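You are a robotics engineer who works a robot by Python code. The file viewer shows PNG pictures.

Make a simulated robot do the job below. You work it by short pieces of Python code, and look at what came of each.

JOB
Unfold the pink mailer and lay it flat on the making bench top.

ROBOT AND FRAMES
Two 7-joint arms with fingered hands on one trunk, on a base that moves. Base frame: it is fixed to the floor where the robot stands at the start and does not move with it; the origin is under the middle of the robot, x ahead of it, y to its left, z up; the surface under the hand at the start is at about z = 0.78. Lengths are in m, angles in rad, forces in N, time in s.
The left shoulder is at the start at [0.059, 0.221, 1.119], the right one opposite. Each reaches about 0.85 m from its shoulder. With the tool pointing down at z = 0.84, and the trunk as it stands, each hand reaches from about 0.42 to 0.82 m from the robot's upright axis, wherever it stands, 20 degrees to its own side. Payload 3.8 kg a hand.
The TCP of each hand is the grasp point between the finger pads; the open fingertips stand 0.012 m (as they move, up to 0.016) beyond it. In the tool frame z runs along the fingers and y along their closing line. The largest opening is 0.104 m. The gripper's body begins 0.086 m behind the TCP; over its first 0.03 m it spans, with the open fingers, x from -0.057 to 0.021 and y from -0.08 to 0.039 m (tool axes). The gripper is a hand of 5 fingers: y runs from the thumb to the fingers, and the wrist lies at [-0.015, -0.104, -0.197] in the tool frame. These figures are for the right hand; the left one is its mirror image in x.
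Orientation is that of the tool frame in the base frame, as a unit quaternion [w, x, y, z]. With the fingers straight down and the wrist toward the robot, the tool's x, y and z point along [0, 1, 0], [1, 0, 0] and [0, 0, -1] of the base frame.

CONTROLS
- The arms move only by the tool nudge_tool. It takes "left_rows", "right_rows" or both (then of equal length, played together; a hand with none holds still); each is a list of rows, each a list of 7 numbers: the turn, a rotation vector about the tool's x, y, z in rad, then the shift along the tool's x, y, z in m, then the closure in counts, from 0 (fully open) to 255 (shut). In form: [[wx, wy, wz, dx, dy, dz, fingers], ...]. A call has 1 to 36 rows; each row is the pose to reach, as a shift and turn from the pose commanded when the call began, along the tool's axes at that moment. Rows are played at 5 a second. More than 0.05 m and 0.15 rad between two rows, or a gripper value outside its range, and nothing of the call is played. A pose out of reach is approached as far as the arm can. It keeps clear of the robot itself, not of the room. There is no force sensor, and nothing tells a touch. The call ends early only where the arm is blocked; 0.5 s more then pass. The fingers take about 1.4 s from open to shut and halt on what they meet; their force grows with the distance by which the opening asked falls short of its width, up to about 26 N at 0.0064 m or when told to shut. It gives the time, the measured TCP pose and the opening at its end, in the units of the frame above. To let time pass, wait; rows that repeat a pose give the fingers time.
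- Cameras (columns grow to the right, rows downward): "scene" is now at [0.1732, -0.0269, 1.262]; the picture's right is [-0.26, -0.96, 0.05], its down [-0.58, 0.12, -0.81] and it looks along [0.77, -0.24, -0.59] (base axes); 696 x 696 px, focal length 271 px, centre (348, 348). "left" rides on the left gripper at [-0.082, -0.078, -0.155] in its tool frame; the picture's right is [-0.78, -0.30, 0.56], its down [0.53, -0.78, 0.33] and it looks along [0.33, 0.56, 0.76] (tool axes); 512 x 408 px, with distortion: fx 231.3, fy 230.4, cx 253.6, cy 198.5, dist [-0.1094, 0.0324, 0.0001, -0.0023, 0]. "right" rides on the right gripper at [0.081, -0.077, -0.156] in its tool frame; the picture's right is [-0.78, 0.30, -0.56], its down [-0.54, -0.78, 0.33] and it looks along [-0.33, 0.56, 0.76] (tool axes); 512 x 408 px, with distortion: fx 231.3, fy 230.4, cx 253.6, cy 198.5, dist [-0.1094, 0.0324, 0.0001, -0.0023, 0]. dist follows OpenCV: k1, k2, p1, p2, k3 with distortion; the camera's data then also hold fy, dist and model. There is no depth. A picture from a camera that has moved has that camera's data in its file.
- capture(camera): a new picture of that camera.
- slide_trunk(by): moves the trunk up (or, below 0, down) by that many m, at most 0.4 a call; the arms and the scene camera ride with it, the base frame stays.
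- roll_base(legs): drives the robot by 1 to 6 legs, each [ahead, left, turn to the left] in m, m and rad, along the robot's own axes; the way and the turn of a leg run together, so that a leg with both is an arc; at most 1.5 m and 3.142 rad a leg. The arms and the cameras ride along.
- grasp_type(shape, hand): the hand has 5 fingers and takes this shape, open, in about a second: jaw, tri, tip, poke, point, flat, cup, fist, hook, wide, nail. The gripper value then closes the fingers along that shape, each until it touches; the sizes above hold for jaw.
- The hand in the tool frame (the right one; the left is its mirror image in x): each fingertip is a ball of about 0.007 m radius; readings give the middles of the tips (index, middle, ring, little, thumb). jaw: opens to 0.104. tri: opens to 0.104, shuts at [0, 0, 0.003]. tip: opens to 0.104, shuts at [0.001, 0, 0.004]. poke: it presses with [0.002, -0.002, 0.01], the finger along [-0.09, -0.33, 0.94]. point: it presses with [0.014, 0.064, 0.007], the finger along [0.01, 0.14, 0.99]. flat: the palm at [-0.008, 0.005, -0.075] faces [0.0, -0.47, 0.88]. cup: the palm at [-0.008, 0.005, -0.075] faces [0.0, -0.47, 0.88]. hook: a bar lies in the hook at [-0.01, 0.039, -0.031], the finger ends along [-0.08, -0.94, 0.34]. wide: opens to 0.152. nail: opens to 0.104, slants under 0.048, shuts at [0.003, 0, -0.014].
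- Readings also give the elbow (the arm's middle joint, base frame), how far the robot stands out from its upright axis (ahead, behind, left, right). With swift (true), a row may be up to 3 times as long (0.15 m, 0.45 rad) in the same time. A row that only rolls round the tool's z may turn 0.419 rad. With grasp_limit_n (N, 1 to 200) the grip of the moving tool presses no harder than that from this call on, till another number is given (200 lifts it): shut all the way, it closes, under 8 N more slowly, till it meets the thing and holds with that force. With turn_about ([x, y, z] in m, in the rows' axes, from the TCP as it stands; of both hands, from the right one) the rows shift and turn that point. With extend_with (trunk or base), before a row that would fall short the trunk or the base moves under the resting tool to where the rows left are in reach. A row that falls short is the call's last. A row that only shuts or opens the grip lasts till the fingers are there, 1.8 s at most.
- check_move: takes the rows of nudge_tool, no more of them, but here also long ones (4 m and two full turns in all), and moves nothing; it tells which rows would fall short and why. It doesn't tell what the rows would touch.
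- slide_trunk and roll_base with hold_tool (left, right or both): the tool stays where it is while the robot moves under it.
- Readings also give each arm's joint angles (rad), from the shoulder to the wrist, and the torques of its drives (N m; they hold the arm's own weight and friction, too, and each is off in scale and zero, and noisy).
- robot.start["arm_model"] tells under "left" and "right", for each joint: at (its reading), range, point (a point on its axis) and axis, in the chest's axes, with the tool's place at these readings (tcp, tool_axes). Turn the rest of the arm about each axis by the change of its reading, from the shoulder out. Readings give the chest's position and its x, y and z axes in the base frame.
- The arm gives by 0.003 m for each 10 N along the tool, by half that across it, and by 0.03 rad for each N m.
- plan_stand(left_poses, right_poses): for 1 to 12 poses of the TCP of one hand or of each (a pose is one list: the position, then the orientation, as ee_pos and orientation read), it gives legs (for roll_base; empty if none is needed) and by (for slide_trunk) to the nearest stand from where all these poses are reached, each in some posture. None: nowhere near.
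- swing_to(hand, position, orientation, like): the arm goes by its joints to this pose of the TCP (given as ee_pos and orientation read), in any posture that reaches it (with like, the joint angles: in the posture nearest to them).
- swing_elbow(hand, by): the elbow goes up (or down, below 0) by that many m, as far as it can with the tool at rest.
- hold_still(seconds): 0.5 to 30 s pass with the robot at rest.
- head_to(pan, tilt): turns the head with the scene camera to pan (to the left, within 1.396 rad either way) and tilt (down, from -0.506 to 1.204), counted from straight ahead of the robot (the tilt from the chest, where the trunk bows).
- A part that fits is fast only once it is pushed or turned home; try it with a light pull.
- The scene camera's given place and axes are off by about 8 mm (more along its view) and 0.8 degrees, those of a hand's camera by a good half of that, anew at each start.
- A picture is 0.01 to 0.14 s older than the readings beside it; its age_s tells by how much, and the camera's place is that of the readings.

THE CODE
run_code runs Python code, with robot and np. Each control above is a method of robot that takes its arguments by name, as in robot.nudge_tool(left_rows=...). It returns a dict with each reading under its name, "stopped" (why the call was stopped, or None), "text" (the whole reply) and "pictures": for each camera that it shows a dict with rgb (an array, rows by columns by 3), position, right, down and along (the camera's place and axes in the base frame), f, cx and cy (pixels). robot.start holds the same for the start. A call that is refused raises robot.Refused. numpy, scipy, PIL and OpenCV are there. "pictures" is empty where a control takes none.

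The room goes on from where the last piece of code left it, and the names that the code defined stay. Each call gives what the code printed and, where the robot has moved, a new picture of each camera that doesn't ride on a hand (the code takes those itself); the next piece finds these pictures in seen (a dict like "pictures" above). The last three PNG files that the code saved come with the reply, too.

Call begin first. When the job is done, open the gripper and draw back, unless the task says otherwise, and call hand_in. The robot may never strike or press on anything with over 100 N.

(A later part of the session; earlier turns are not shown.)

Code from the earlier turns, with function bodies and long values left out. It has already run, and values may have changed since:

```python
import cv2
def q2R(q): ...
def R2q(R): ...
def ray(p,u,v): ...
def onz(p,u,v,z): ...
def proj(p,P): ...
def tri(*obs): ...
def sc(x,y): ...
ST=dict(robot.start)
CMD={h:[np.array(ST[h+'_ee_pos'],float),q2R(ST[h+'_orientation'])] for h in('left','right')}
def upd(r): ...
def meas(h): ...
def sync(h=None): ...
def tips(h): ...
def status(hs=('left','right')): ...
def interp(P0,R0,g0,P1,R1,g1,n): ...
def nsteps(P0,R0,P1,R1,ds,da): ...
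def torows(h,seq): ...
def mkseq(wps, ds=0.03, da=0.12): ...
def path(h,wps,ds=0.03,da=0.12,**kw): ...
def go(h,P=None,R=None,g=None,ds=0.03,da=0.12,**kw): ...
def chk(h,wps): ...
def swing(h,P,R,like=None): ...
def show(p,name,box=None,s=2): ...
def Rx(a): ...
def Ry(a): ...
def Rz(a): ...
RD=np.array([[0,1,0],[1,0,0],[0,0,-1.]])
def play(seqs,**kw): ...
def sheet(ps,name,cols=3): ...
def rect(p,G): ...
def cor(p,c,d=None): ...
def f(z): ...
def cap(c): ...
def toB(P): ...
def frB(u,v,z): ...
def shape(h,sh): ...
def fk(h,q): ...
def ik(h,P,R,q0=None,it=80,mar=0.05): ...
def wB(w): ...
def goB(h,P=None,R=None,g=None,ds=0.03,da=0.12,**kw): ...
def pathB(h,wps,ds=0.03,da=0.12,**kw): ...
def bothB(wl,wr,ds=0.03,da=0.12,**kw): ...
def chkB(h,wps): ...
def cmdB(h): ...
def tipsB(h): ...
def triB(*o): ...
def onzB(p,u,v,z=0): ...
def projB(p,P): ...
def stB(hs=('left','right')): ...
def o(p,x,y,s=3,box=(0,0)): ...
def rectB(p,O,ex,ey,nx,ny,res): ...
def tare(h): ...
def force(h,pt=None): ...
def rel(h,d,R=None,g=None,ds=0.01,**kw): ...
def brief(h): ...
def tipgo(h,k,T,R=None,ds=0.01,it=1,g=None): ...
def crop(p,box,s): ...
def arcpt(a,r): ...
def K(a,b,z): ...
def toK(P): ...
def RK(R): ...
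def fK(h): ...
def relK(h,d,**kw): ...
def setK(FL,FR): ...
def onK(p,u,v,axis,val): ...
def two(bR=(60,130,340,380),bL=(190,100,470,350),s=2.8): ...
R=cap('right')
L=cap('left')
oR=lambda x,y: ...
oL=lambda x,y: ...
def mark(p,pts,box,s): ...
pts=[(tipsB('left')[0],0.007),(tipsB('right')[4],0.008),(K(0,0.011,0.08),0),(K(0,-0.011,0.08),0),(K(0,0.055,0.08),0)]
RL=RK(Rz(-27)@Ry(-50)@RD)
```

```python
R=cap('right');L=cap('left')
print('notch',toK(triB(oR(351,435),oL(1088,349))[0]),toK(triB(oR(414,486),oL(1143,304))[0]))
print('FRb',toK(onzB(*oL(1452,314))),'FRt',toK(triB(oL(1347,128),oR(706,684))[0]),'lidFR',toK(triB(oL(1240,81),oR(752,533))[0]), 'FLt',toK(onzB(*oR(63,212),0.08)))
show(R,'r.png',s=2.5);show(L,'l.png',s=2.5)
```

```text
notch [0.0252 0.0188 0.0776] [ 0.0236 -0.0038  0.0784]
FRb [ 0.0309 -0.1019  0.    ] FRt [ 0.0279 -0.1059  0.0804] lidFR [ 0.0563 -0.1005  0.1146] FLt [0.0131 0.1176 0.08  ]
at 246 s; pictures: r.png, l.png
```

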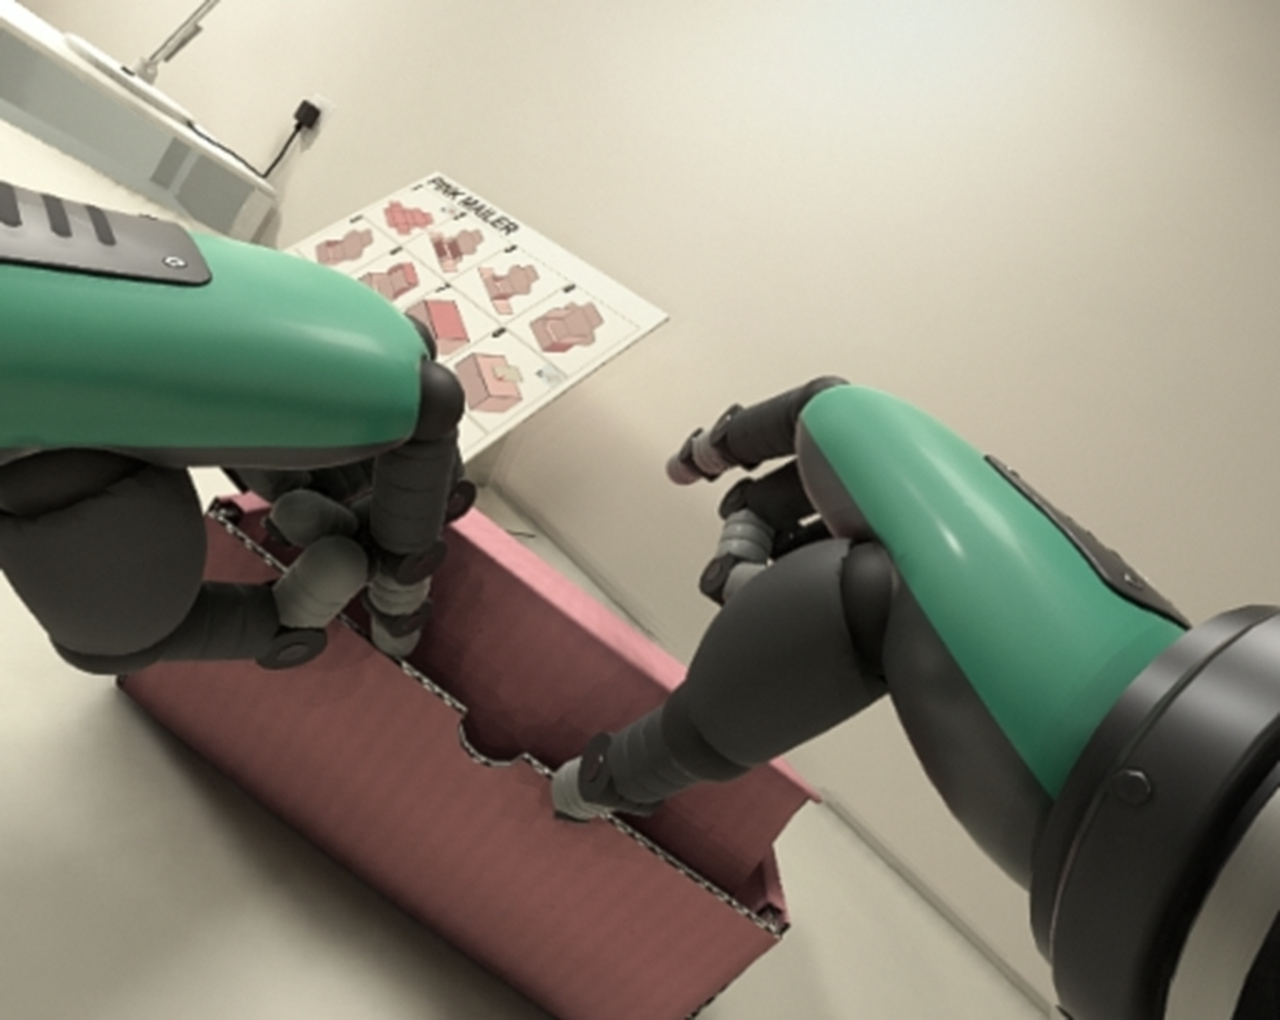

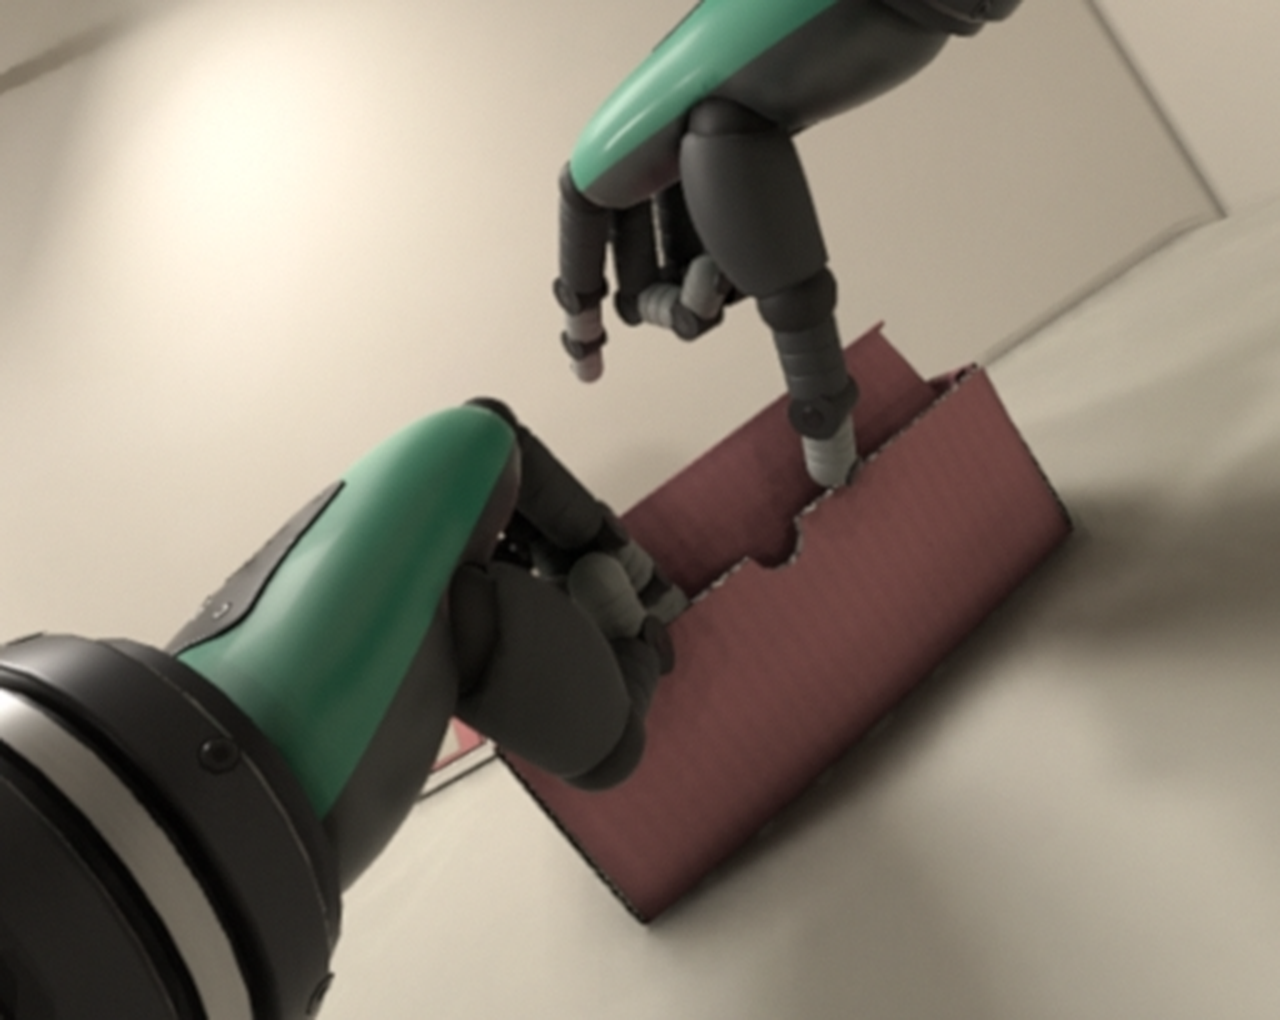

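```python
relK('left',[-0.003,0,0.012],ds=0.003);relK('left',[-0.04,0.01,0.02],ds=0.012)
shape('left','point');upd(robot.hold_still(seconds=0.7));print(ST['left_fingertips'])
RL=RK(Rz(-22)@Ry(-15)@RD)
tipgo('left',0,K(-0.01,0.062,0.115),RL,ds=0.015);stB()
R=cap('right');L=cap('left');show(R,'r.png',s=2.5);show(L,'l.png',s=2.5)
```

```text
point 0.0 [[-0.0135, 0.066, -0.0008], [0.0102, -0.008, -0.0535], [0.0246, -0.0102, -0.06], [0.0368, -0.0097, -0.0615], [-0.0189, 0.0334, -0.0271]]
[[-0.0139, 0.0618, -0.0002], [0.0089, -0.0069, -0.0567], [0.024, -0.0102, -0.0616], [0.0368, -0.009, -0.066], [-0.0178, 0.0308, -0.0268]]
left P [0.0581 0.5068 0.1   ] err [-0.0015 -0.0002  0.0012] aerr [-0.006  0.002 -0.001] w 0.096 idx [0.1173 0.4913 0.1162] thumb [0.0804 0.4886 0.1339] 
   q [1.059, 0.089, -1.222, 1.833, 0.019, -1.719, 1.216] tq [9.39, -3.73, 8.07, 2.2, -0.73, 0.36, -0.05] elb [-0.1374  0.8374  0.1597]
right P [0.1897 0.4487 0.1364] err [-0.0014  0.0018  0.0003] aerr [0.    0.001 0.002] w 0.0908 idx [0.2215 0.4765 0.1763] thumb [0.1587 0.421  0.0936] 
   q [1.349, 1.147, -1.471, 1.714, 0.319, 0.187, 1.019] tq [9.23, 2.37, 8.12, 1.58, 0.25, 0.53, -0.11] elb [-0.2392  0.1457  0.2847]
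at 255 s; pictures: scene, r.png, l.png
```

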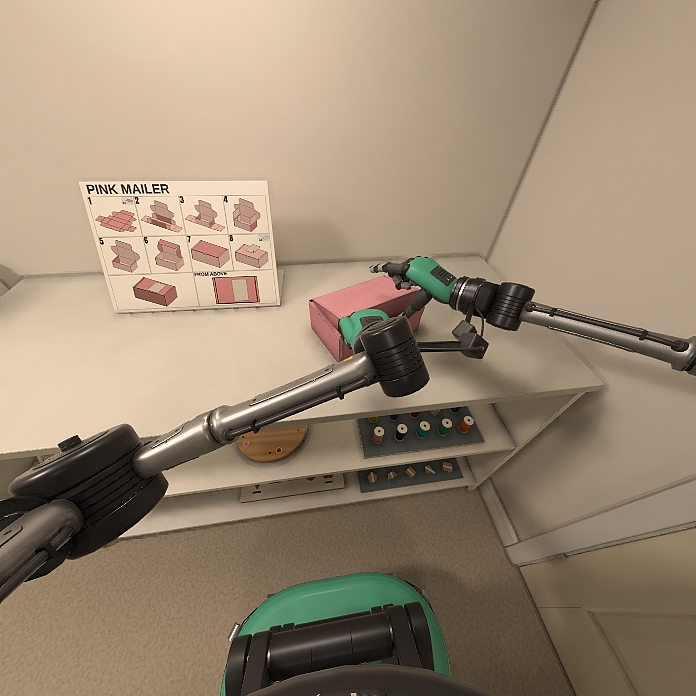

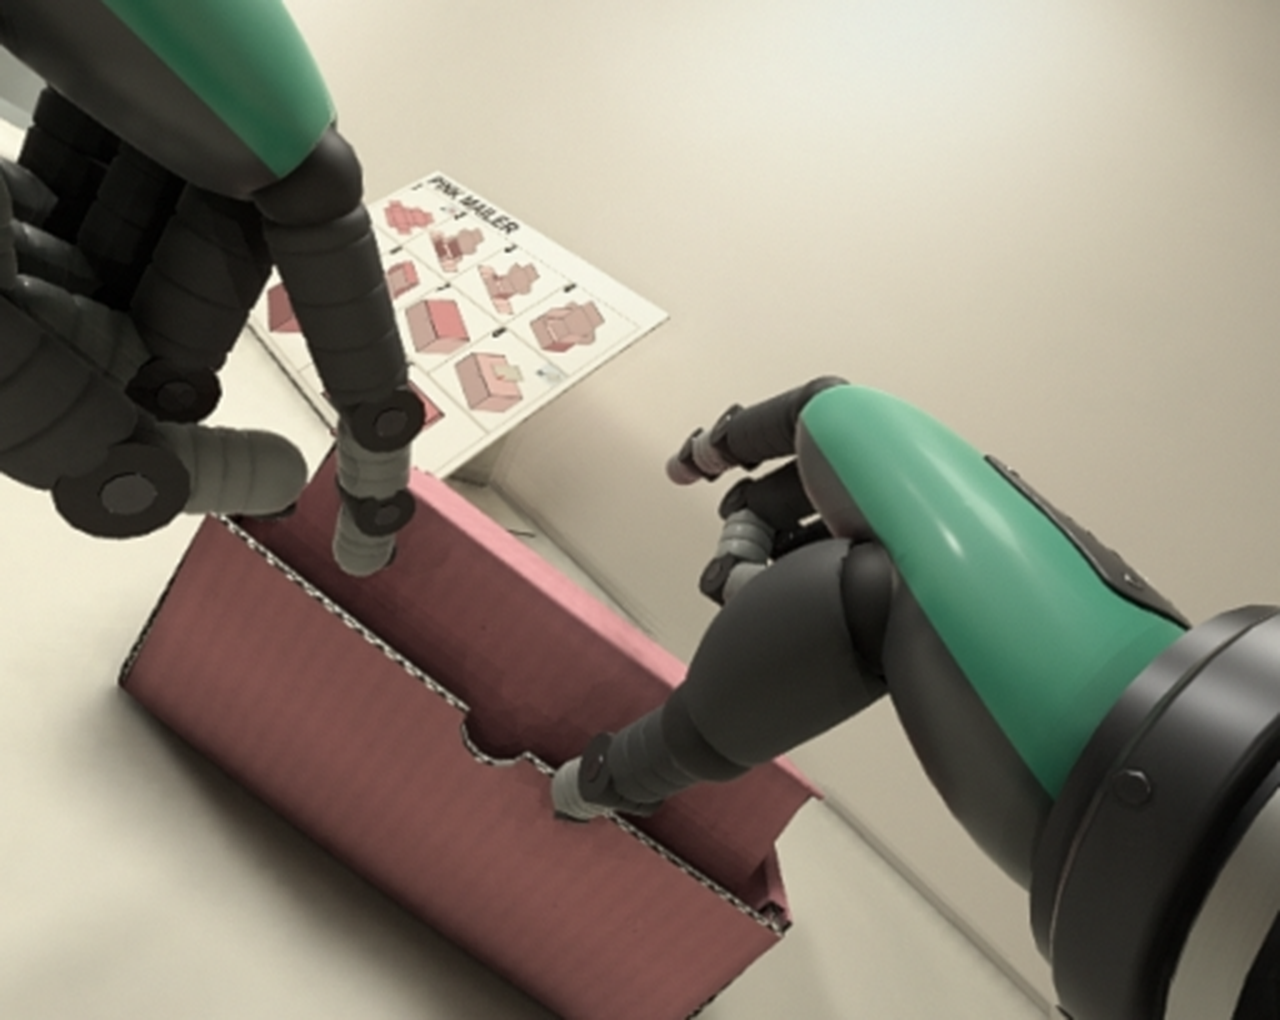

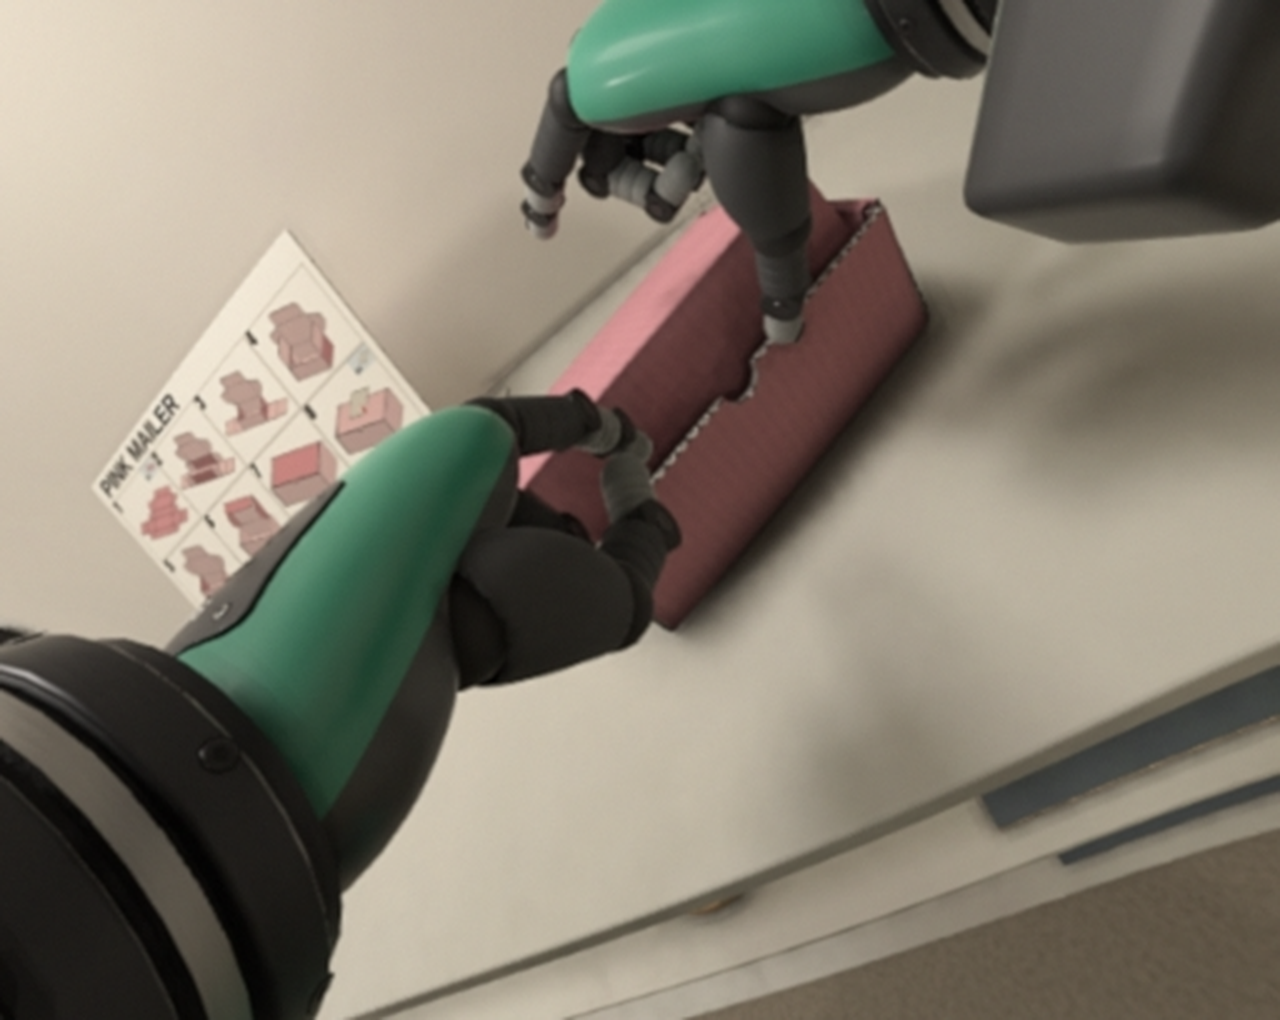

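```python
a=(onzB(*o(R,118,683,2.5))+onzB(*o(L,670,631,2.5)))/2;b=onzB(*o(L,928,322,2.5));print(a,b,onzB(*o(R,118,683,2.5)))
nL=triB(o(R,466,713,2.5),o(L,722,400,2.5))[0];nR=triB(o(R,523,757,2.5),o(L,752,362,2.5))[0]
FRt=triB(o(R,783,936,2.5),o(L,881,207,2.5))[0];FLt=onzB(*o(R,208,514,2.5),0.08)
setK(a,b);print(toK(nL),toK(nR),toK(FRt),toK(FLt))
print('lidFR',onK(*o(R,822,796,2.5),1,-0.103))
print('cams',toK(toB(L['position'])),toK(toB(R['position'])));print(toK(tipsB('left')[0]),toK(tipsB('right')[4]))
```

```text
[0.1269 0.5578 0.    ] [0.213  0.3496 0.    ] [0.1268 0.5568 0.    ]
{'o': array([0.1699, 0.4537, 0.    ]), 'yaw': 22.48486217367462} 0.2252716324764181
[0.001  0.0082 0.0754] [ 0.0002 -0.0146  0.0763] [ 0.0116 -0.1261  0.0697] [-0.0075  0.1088  0.08  ]
lidFR [ 0.0151 -0.103   0.1197]
cams [-0.2164  0.0688  0.2353] [-0.1627  0.0057  0.1874]
[-0.0342  0.0549  0.1162] [-0.0229 -0.0259  0.0936]
at 255 s; pictures: none, as the robot has not moved
```

```python
tipgo('right',4,K(0.002,-0.03,0.094),ds=0.008)
tipgo('left',0,K(0.003,0.055,0.098),ds=0.008);tare('left');print(toK(tipsB('left')[0]))
relK('left',[0.001,0,-0.012],ds=0.003);print(toK(tipsB('left')[0]),fK('left'))
relK('left',[0,0,-0.007],ds=0.003);print(toK(tipsB('left')[0]),fK('left'))
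sheet(two((60,130,340,380),(160,60,440,310)),'a.png',2)
```

```text
[0.0009 0.0565 0.099 ]
[0.003  0.0553 0.0891] [-0.4 -0.1 -0.1]
[0.006  0.0538 0.0818] [ 0.5 -0.8 -2.9]
at 263 s; pictures: scene, a.png
```

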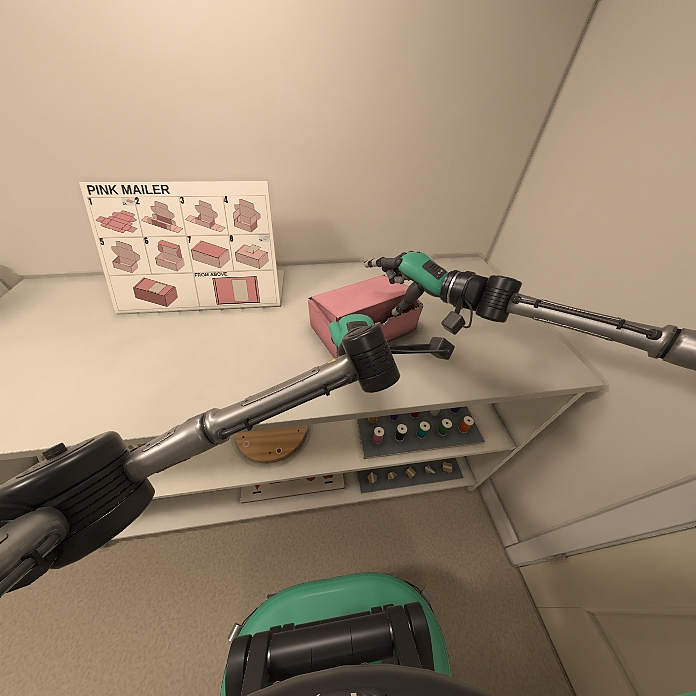

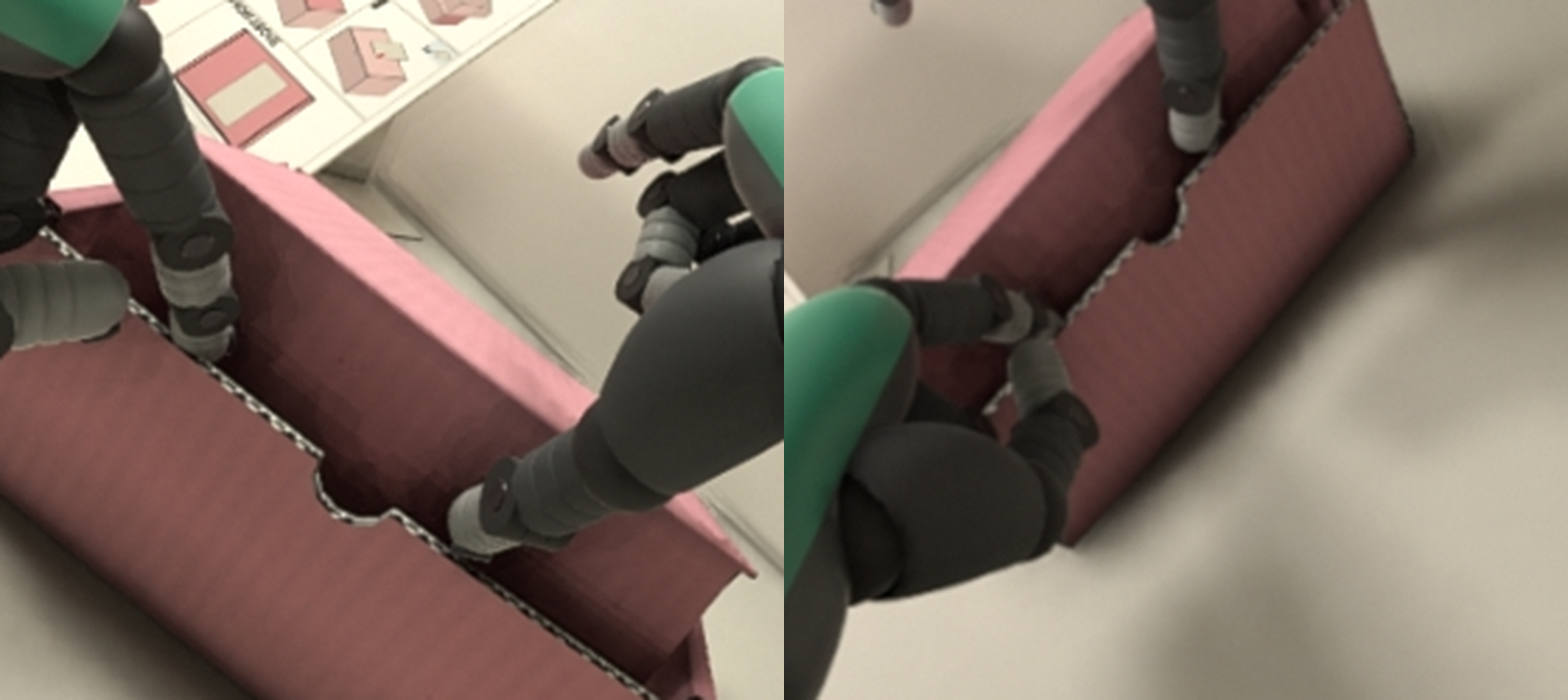

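```python
relK('left',[-0.0015,0,-0.005],ds=0.003);print(toK(tipsB('left')[0]),fK('left'))
ims=[]
relK('right',[0.008,0,0],ds=0.003);tare('right');print(toK(tipsB('right')[4]));ims+=two((60,130,340,380),(160,60,440,310),2.3)
relK('right',[0.006,0,0.001],ds=0.002);print(toK(tipsB('right')[4]),fK('right'));ims+=two((60,130,340,380),(160,60,440,310),2.3)
relK('right',[0.003,0,0.010],ds=0.003);print(toK(tipsB('right')[4]),fK('right'));ims+=two((60,130,340,380),(160,60,440,310),2.3)
sheet(ims,'a.png',2)
```

```text
[0.0014 0.0543 0.0763] [-1.   1.2 -2.8]
[ 0.008  -0.0284  0.0934]
[ 0.0177 -0.0259  0.0977] [-0.2 -0.1  0.5]
[ 0.0227 -0.0279  0.1063] [-0.1  0.4  1.1]
at 271 s; pictures: scene, a.png
```

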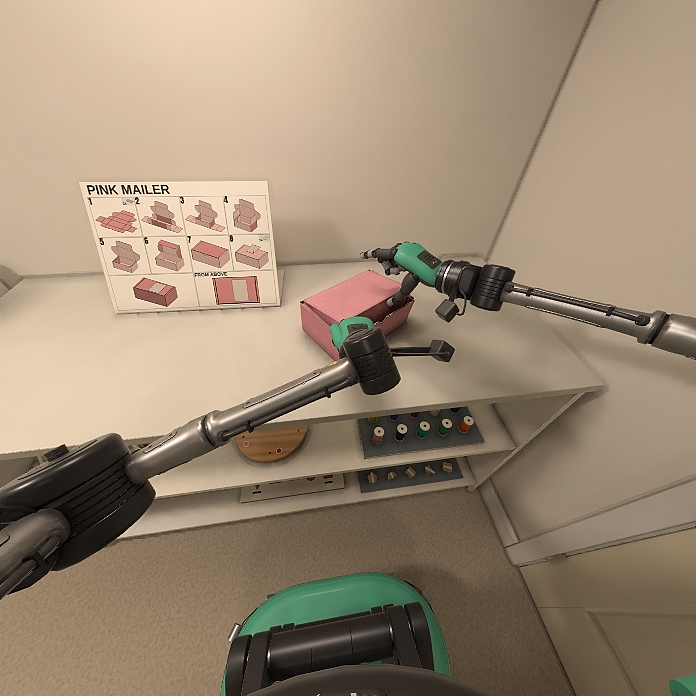

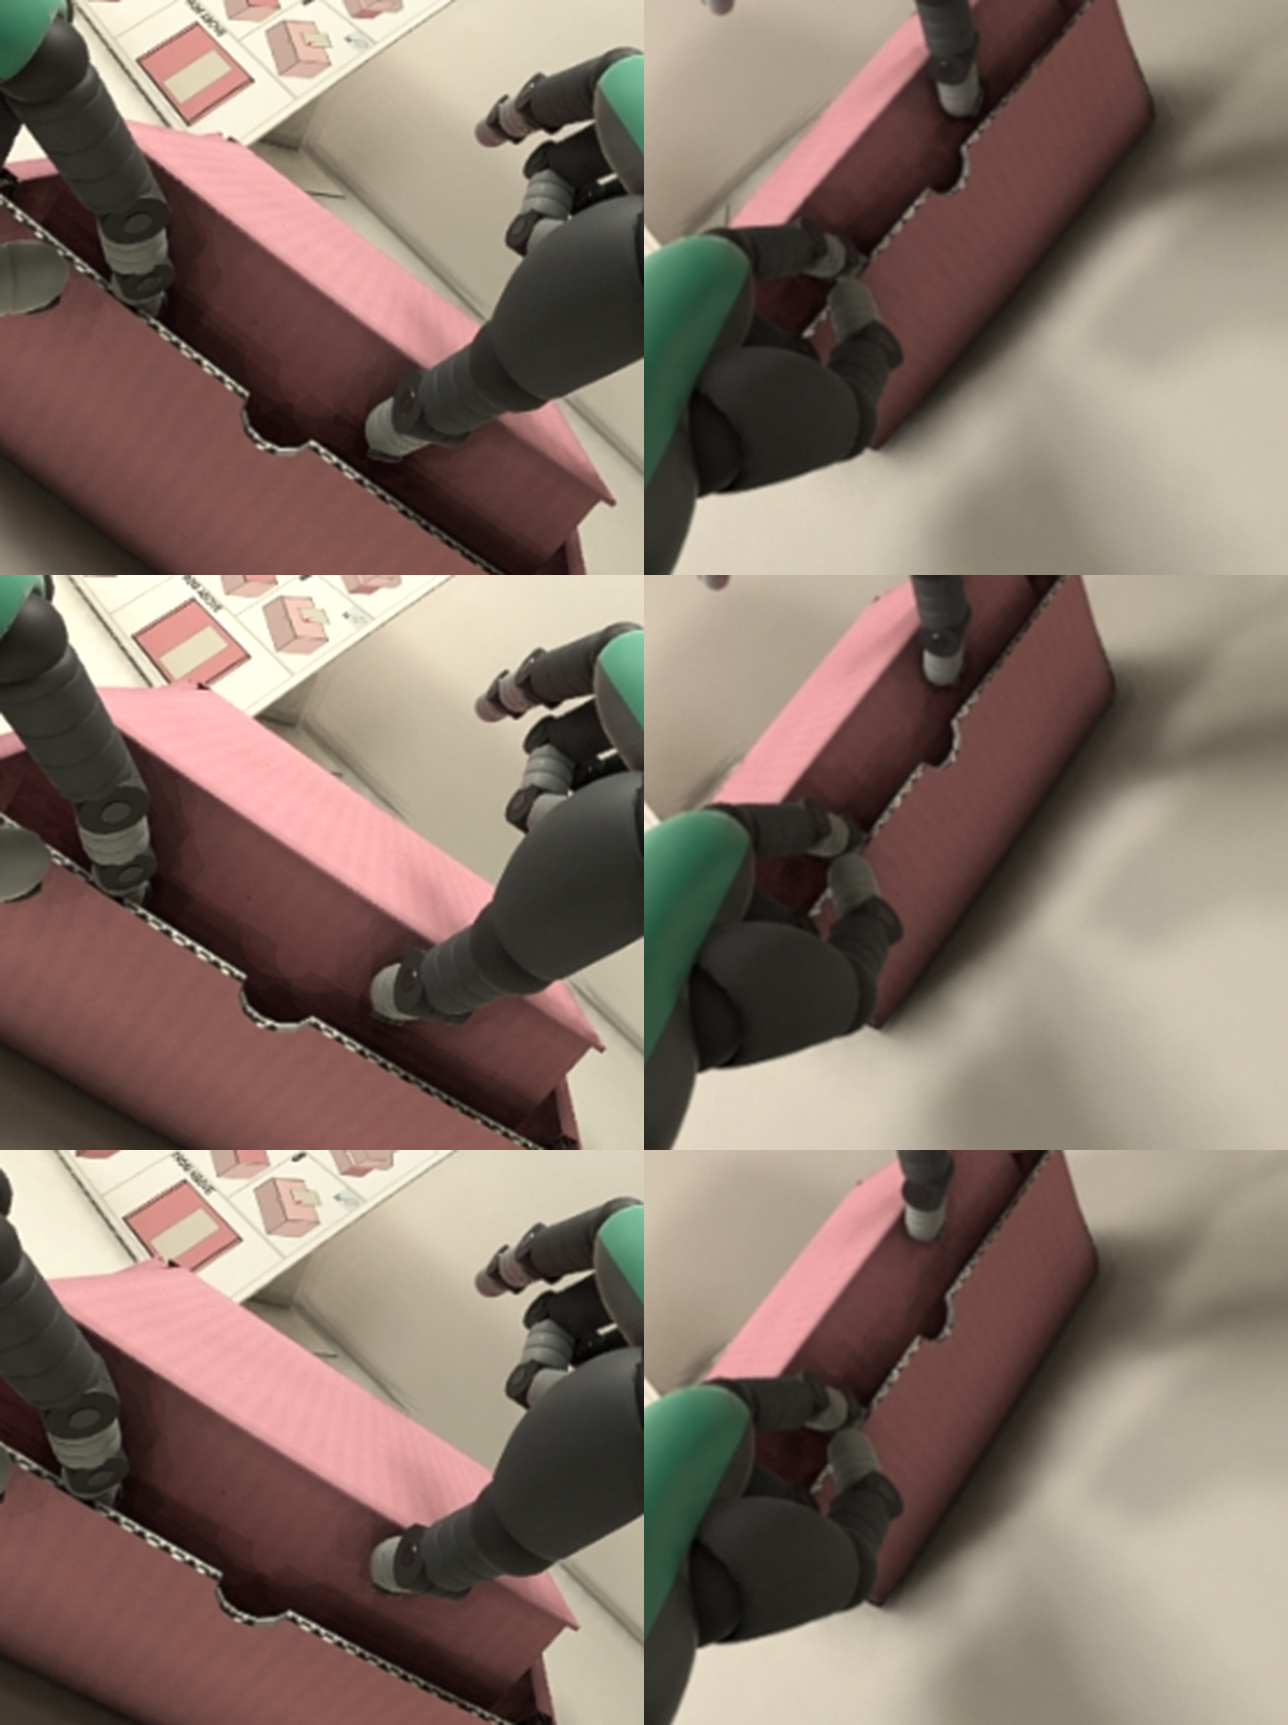

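```python
relK('right',[-0.03,-0.008,0.012],ds=0.008)
relK('left',[0.0,0,0.025],ds=0.005);relK('left',[-0.04,0.08,0.03],ds=0.015)
shape('left','tip')
goB('left',[0.10,0.66,0.15],Rz(-5)@Rx(-20)@Ry(-10)@RD);stB()
R=cap('right');L=cap('left');show(R,'r.png',s=2.5);show(L,'l.png',s=2.5)
```

```text
tip 0.0946 [[0.0002, 0.0559, 0.0026], [0.0096, -0.0043, -0.0488], [0.0248, -0.0083, -0.0559], [0.0357, -0.0098, -0.063], [-0.0009, -0.0559, 0.0026]]
left P [0.0987 0.6588 0.1522] err [-0.0013 -0.0012  0.0022] aerr [-0.001  0.002 -0.006] w 0.094 idx [0.1533 0.6566 0.1591] thumb [0.0395 0.6605 0.1415] 
   q [0.895, 0.625, -0.737, 2.122, 0.559, -1.36, 1.061] tq [9.05, 1.37, 8.07, 1.89, -0.48, 0.68, -0.01] elb [-0.1923  0.9951  0.1655]
right P [0.2046 0.4419 0.1601] err [-0.0007 -0.0001  0.0002] aerr [ 0.    -0.001  0.   ] w 0.0947 idx [0.2364 0.4696 0.2   ] thumb [0.1746 0.4146 0.1162] 
   q [1.504, 1.134, -1.59, 1.676, 0.278, 0.206, 1.131] tq [9.99, 1.23, 8.25, 0.55, 0.3, 0.39, -0.08] elb [-0.2312  0.1477  0.3001]
at 281 s; pictures: scene, r.png, l.png
```

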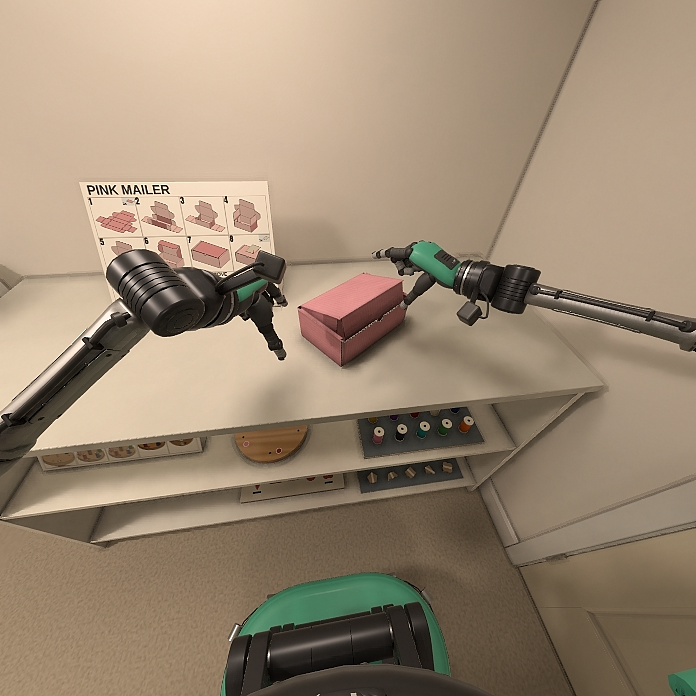

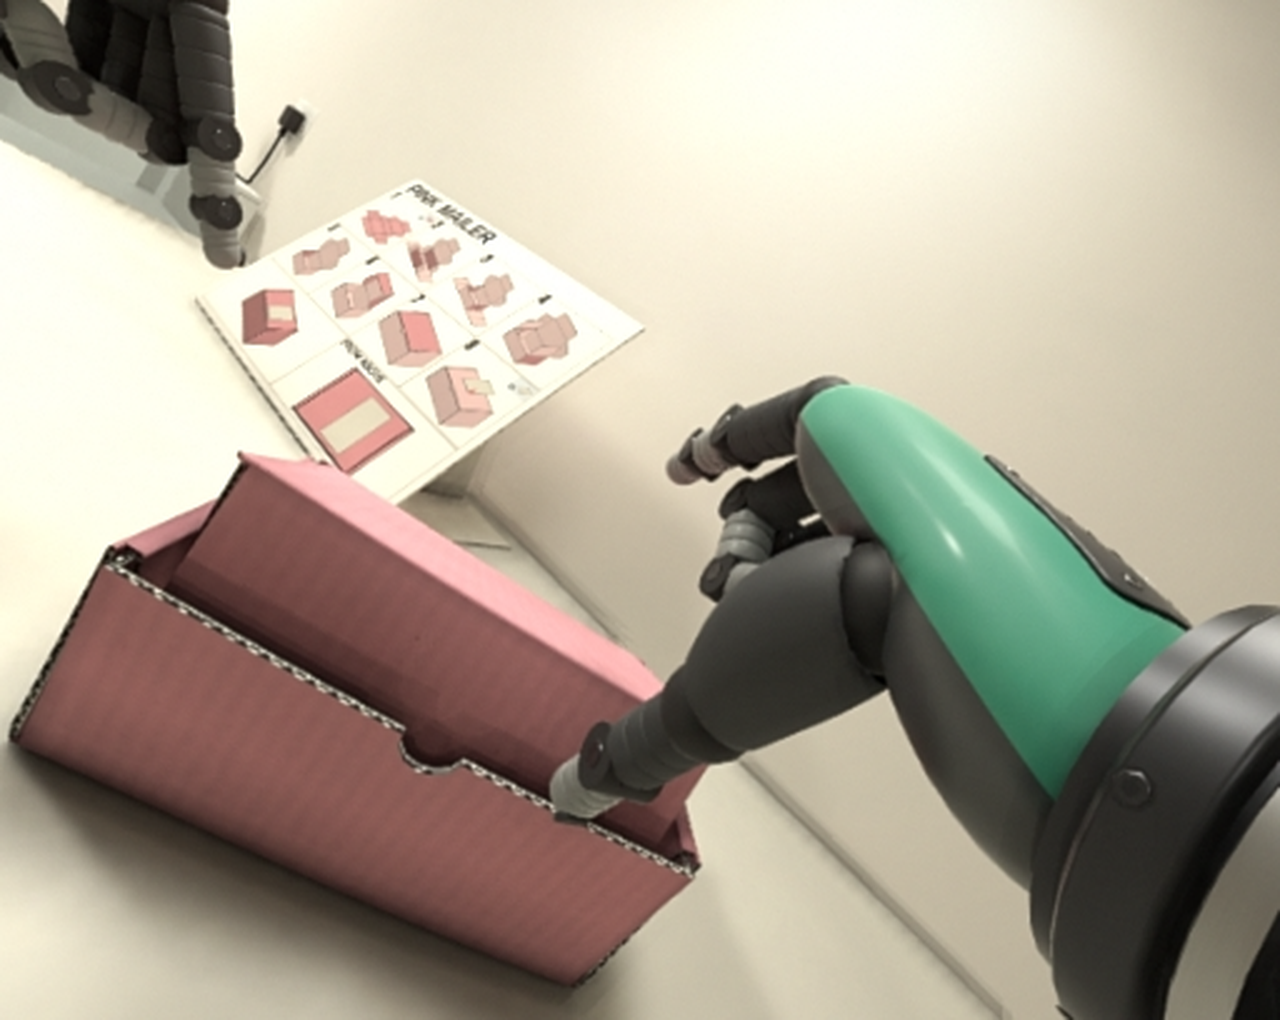

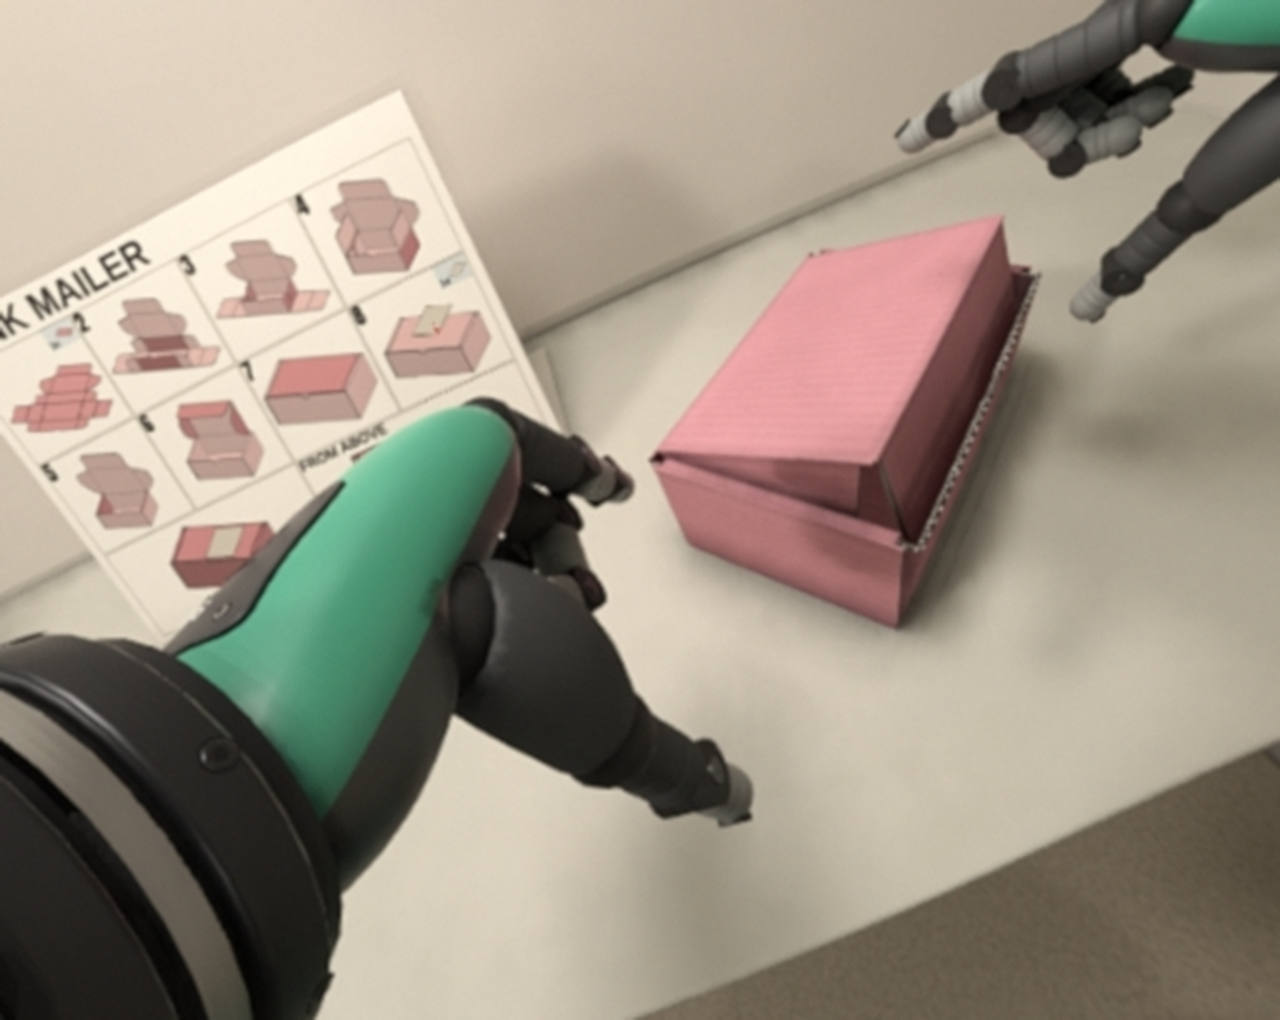

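```python
a=(onzB(*o(R,10,738,2.5))+onzB(*o(L,898,628,2.5)))/2;b=onzB(*o(R,574,987,2.5));print(a,b,onzB(*o(R,10,738,2.5)),onzB(*o(L,689,543,2.5)))
setK(a,b)
print('lidFL',toK(triB(o(R,240,453,2.5),o(L,873,463,2.5))[0]),'lidFR',onK(*o(L,1001,215,2.5),1,-0.103),'hingeL',onK(*o(L,665,452,2.5),1,0.104))
print('flap',onK(*o(L,880,465,2.5),1,0.097),onK(*o(L,906,530,2.5),1,0.097),'FLt',onK(*o(L,916,547,2.5),1,0.11))
def grip(h,g,n=1,**kw):
    r=play({h:[(CMD[h][0],CMD[h][1],g)]*n},**kw);return r
for g in(60,120,180,220,0):
    grip('right',g,2);print(g,ST['right_width'],ST['right_fingertips'][0],ST['right_fingertips'][4],ST['right_fingertips'][1])
```

```text
[0.1183 0.5534 0.    ] [0.2541 0.3715 0.    ] [0.1192 0.5534 0.    ] [0.2315 0.6375 0.    ]
{'o': array([0.1862, 0.4625, 0.    ]), 'yaw': 36.74970353676758} 0.22699116850020812
lidFL [0.0186 0.1027 0.1202] lidFR [ 0.0178 -0.103   0.12  ] hingeL [0.1395 0.104  0.0831]
flap [0.0175 0.097  0.112 ] [0.0045 0.097  0.0697] FLt [-0.0044  0.11    0.0784]
60 0.0784 [0.0007, 0.0469, 0.0042] [-0.0002, -0.048, 0.0033] [-0.0089, -0.004, -0.0475]
120 0.0557 [-0.0005, 0.0342, 0.0044] [0.0003, -0.0348, 0.0032] [-0.0089, -0.004, -0.0475]
180 0.0294 [0.0001, 0.0218, 0.0042] [0.0003, -0.0229, 0.0034] [-0.0089, -0.004, -0.0475]
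220 0.0112 [0.0011, 0.0135, 0.0049] [-0.0005, -0.0137, 0.003] [-0.0089, -0.004, -0.0475]
0 0.1017 [0.0002, 0.0553, 0.0024] [0.0, -0.0591, 0.0019] [-0.0089, -0.004, -0.0475]
at 291 s; pictures: scene
```

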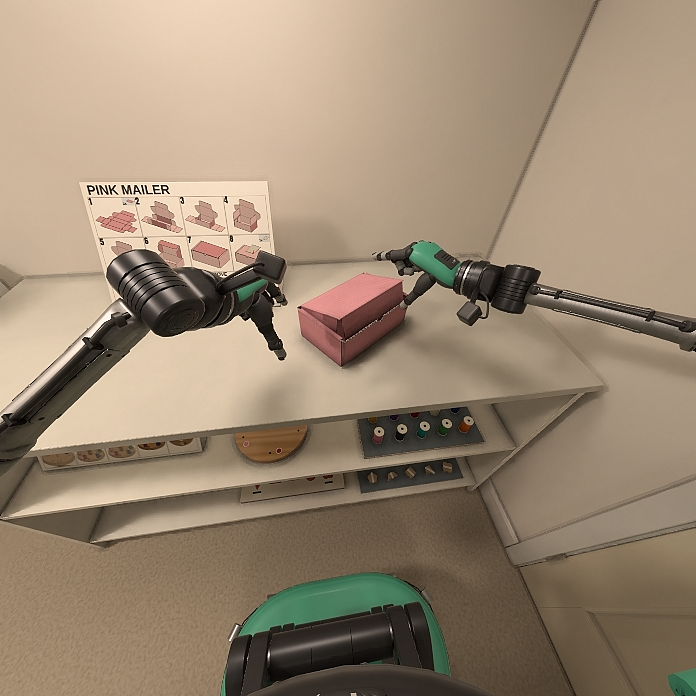

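```python
RR=RK(Ry(-34)@RD)
mid=np.array([0.0255,0,0.1035]);tz=np.array([np.sin(np.radians(34)),0,-np.cos(np.radians(34))])
P=mid-0.004*tz
pathB('right',[(K(*(P-0.05*tz)),RR,125)],ds=0.015)
goB('right',K(*(P-0.012*tz)),ds=0.008);goB('right',K(*P),ds=0.004);print(toK(tipsB('right'))[[0,4]],ST['right_width'])
bR=(100,130,380,380);bL=(240,40,480,254)
ims=[crop(cap('right'),bR,2.3),crop(cap('left'),bL,2.7)]
for g in(155,175):
    grip('right',g,3,grasp_limit_n=12);print(g,toK(tipsB('right'))[[0,4]],ST['right_width']);ims+=[crop(cap('right'),bR,2.3),crop(cap('left'),bL,2.7)]
sheet(ims,'a.png',2)
```

```text
[[ 0.0534  0.0014  0.1225]
 [-0.0028  0.0013  0.0857]] 0.0522
155 [[0.0461 0.0026 0.1175]
 [0.0047 0.0022 0.0916]] 0.0353
175 [[0.042  0.0031 0.1168]
 [0.0081 0.0024 0.0949]] 0.0313
at 300 s; pictures: scene, a.png
```

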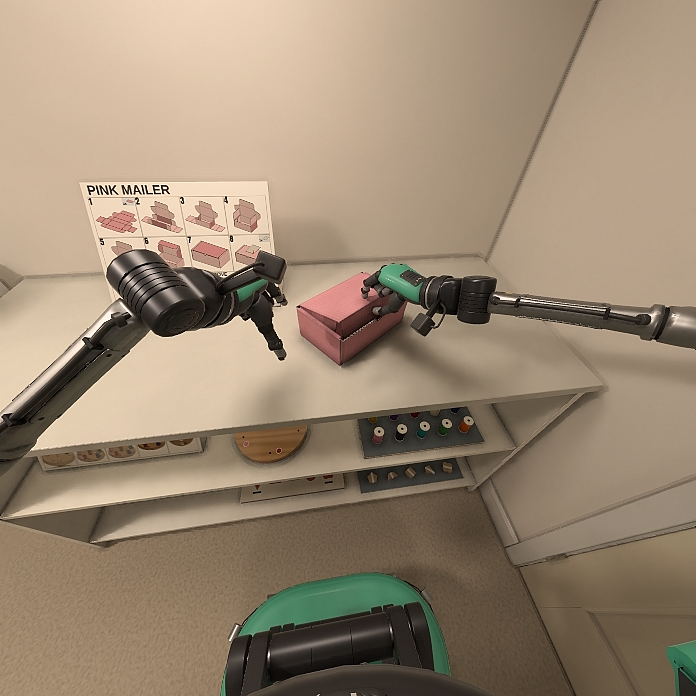

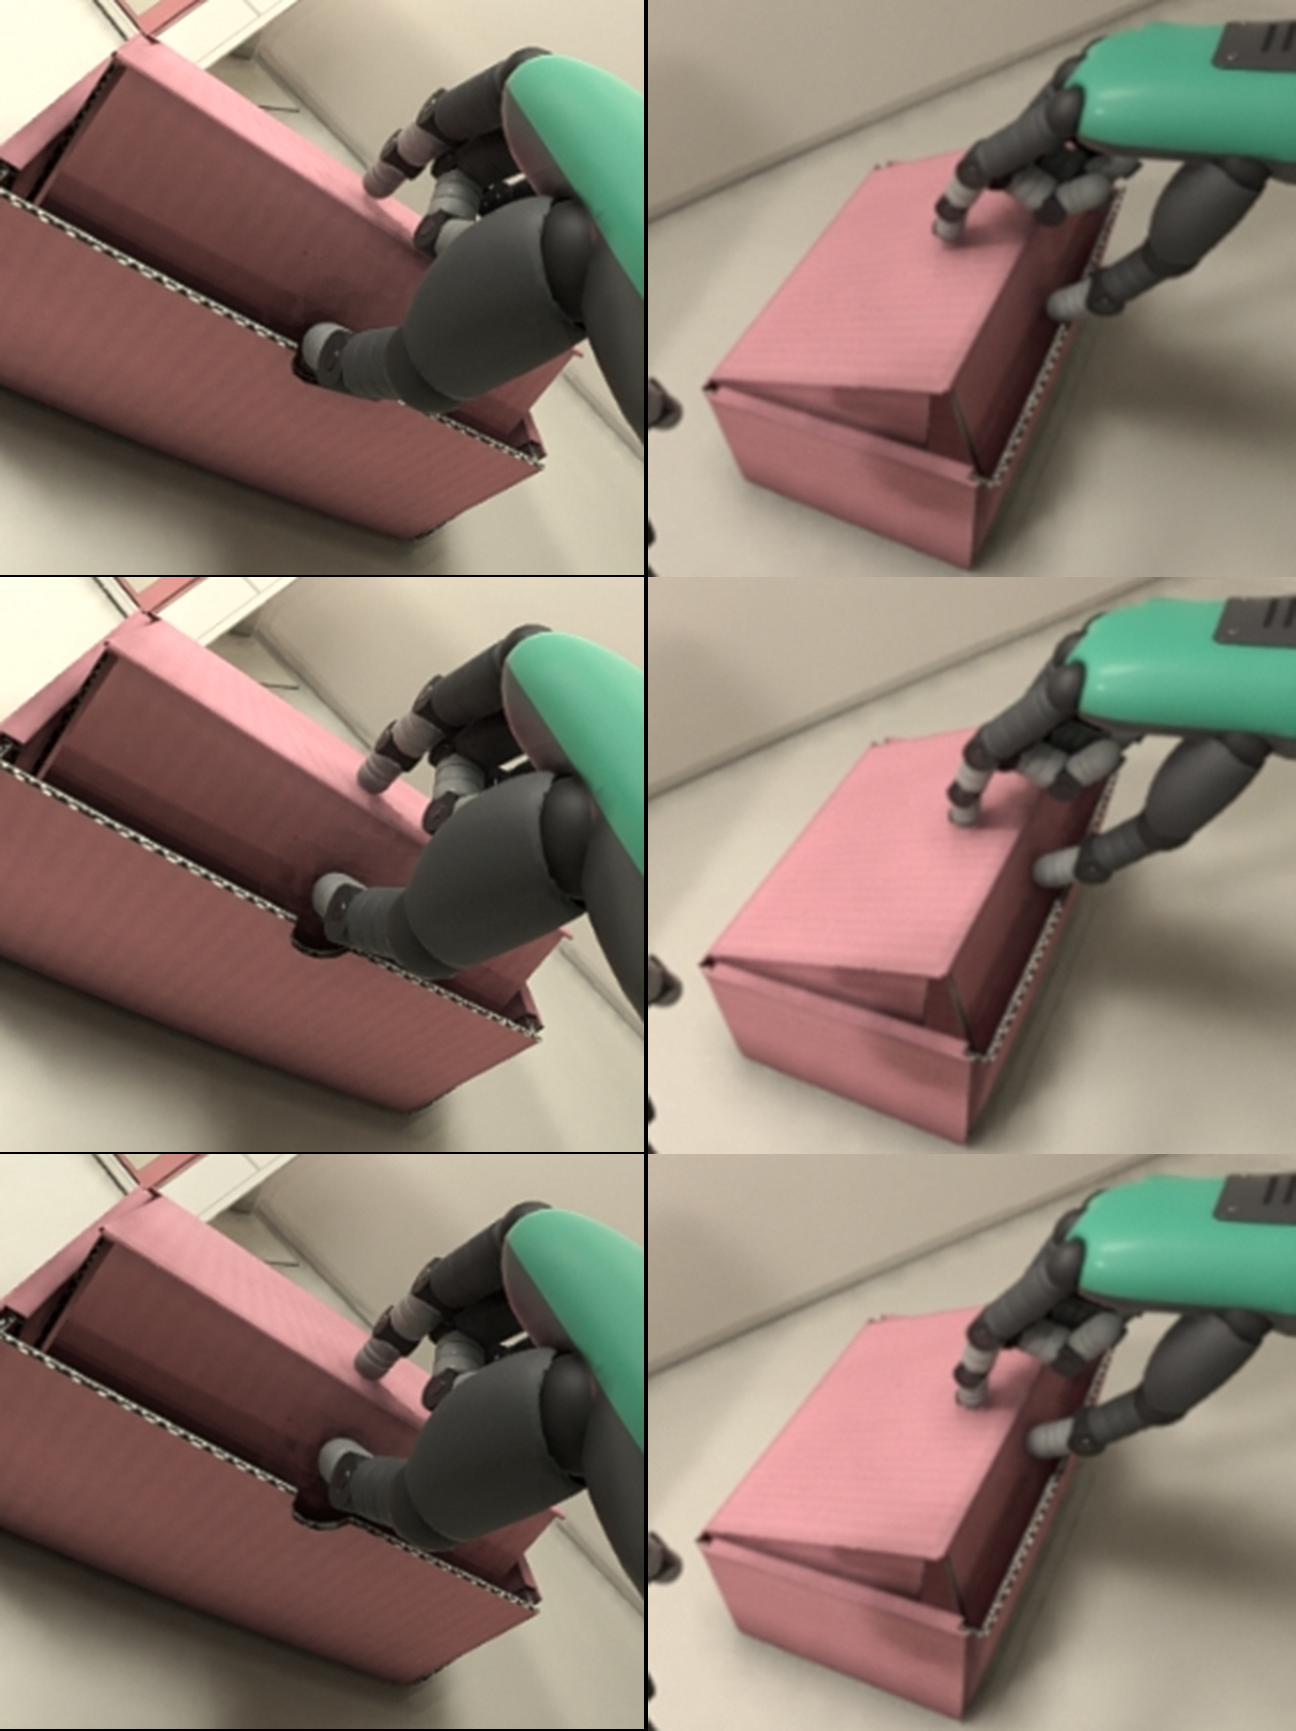

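```python
grip('right',110,2)
goB('right',K(*(P-0.06*tz)),g=0,ds=0.01)
RR=RK(Rx(20)@RD)
print(chkB('right',[(K(0.07,-0.125,0.16),RR),(K(0.07,-0.11,0.09),RR)]))
pathB('right',[(K(0.03,-0.10,0.18),),(K(0.07,-0.125,0.15),RR),(K(0.07,-0.125,0.115),RR)],ds=0.02);stB(['right'])
R=cap('right');L=cap('left');show(R,'r.png',s=2.5);show(L,'l.png',s=2.5)
```

```text
right hand would fall short: row 1, 2 (row 1: the arm is stretched; short by 0.023 m and 0.122 rad; the last pose is in reach with the trunk moved by -0.1 m; with extend_with the robot looks for a place from which the rows are in reach)
SHORT: ['right hand out of reach, approached as far as the arm can: row 11 (row 11: the arm is stretched; short by 0.005 m and 0.052 rad)']
right P [0.3039 0.406  0.1591] err [0. 0. 0.] aerr [0. 0. 0.] w 0.0962 idx [0.3499 0.4401 0.1644] thumb [0.2552 0.3723 0.1485] 
   q [1.847, 0.274, -2.546, 0.267, 0.169, 1.101, 2.224] tq [14.84, -0.15, 1.12, -8.24, 0.95, -0.39, -0.17] elb [-0.085   0.3328  0.343 ]
at 309 s; pictures: scene, r.png, l.png
```

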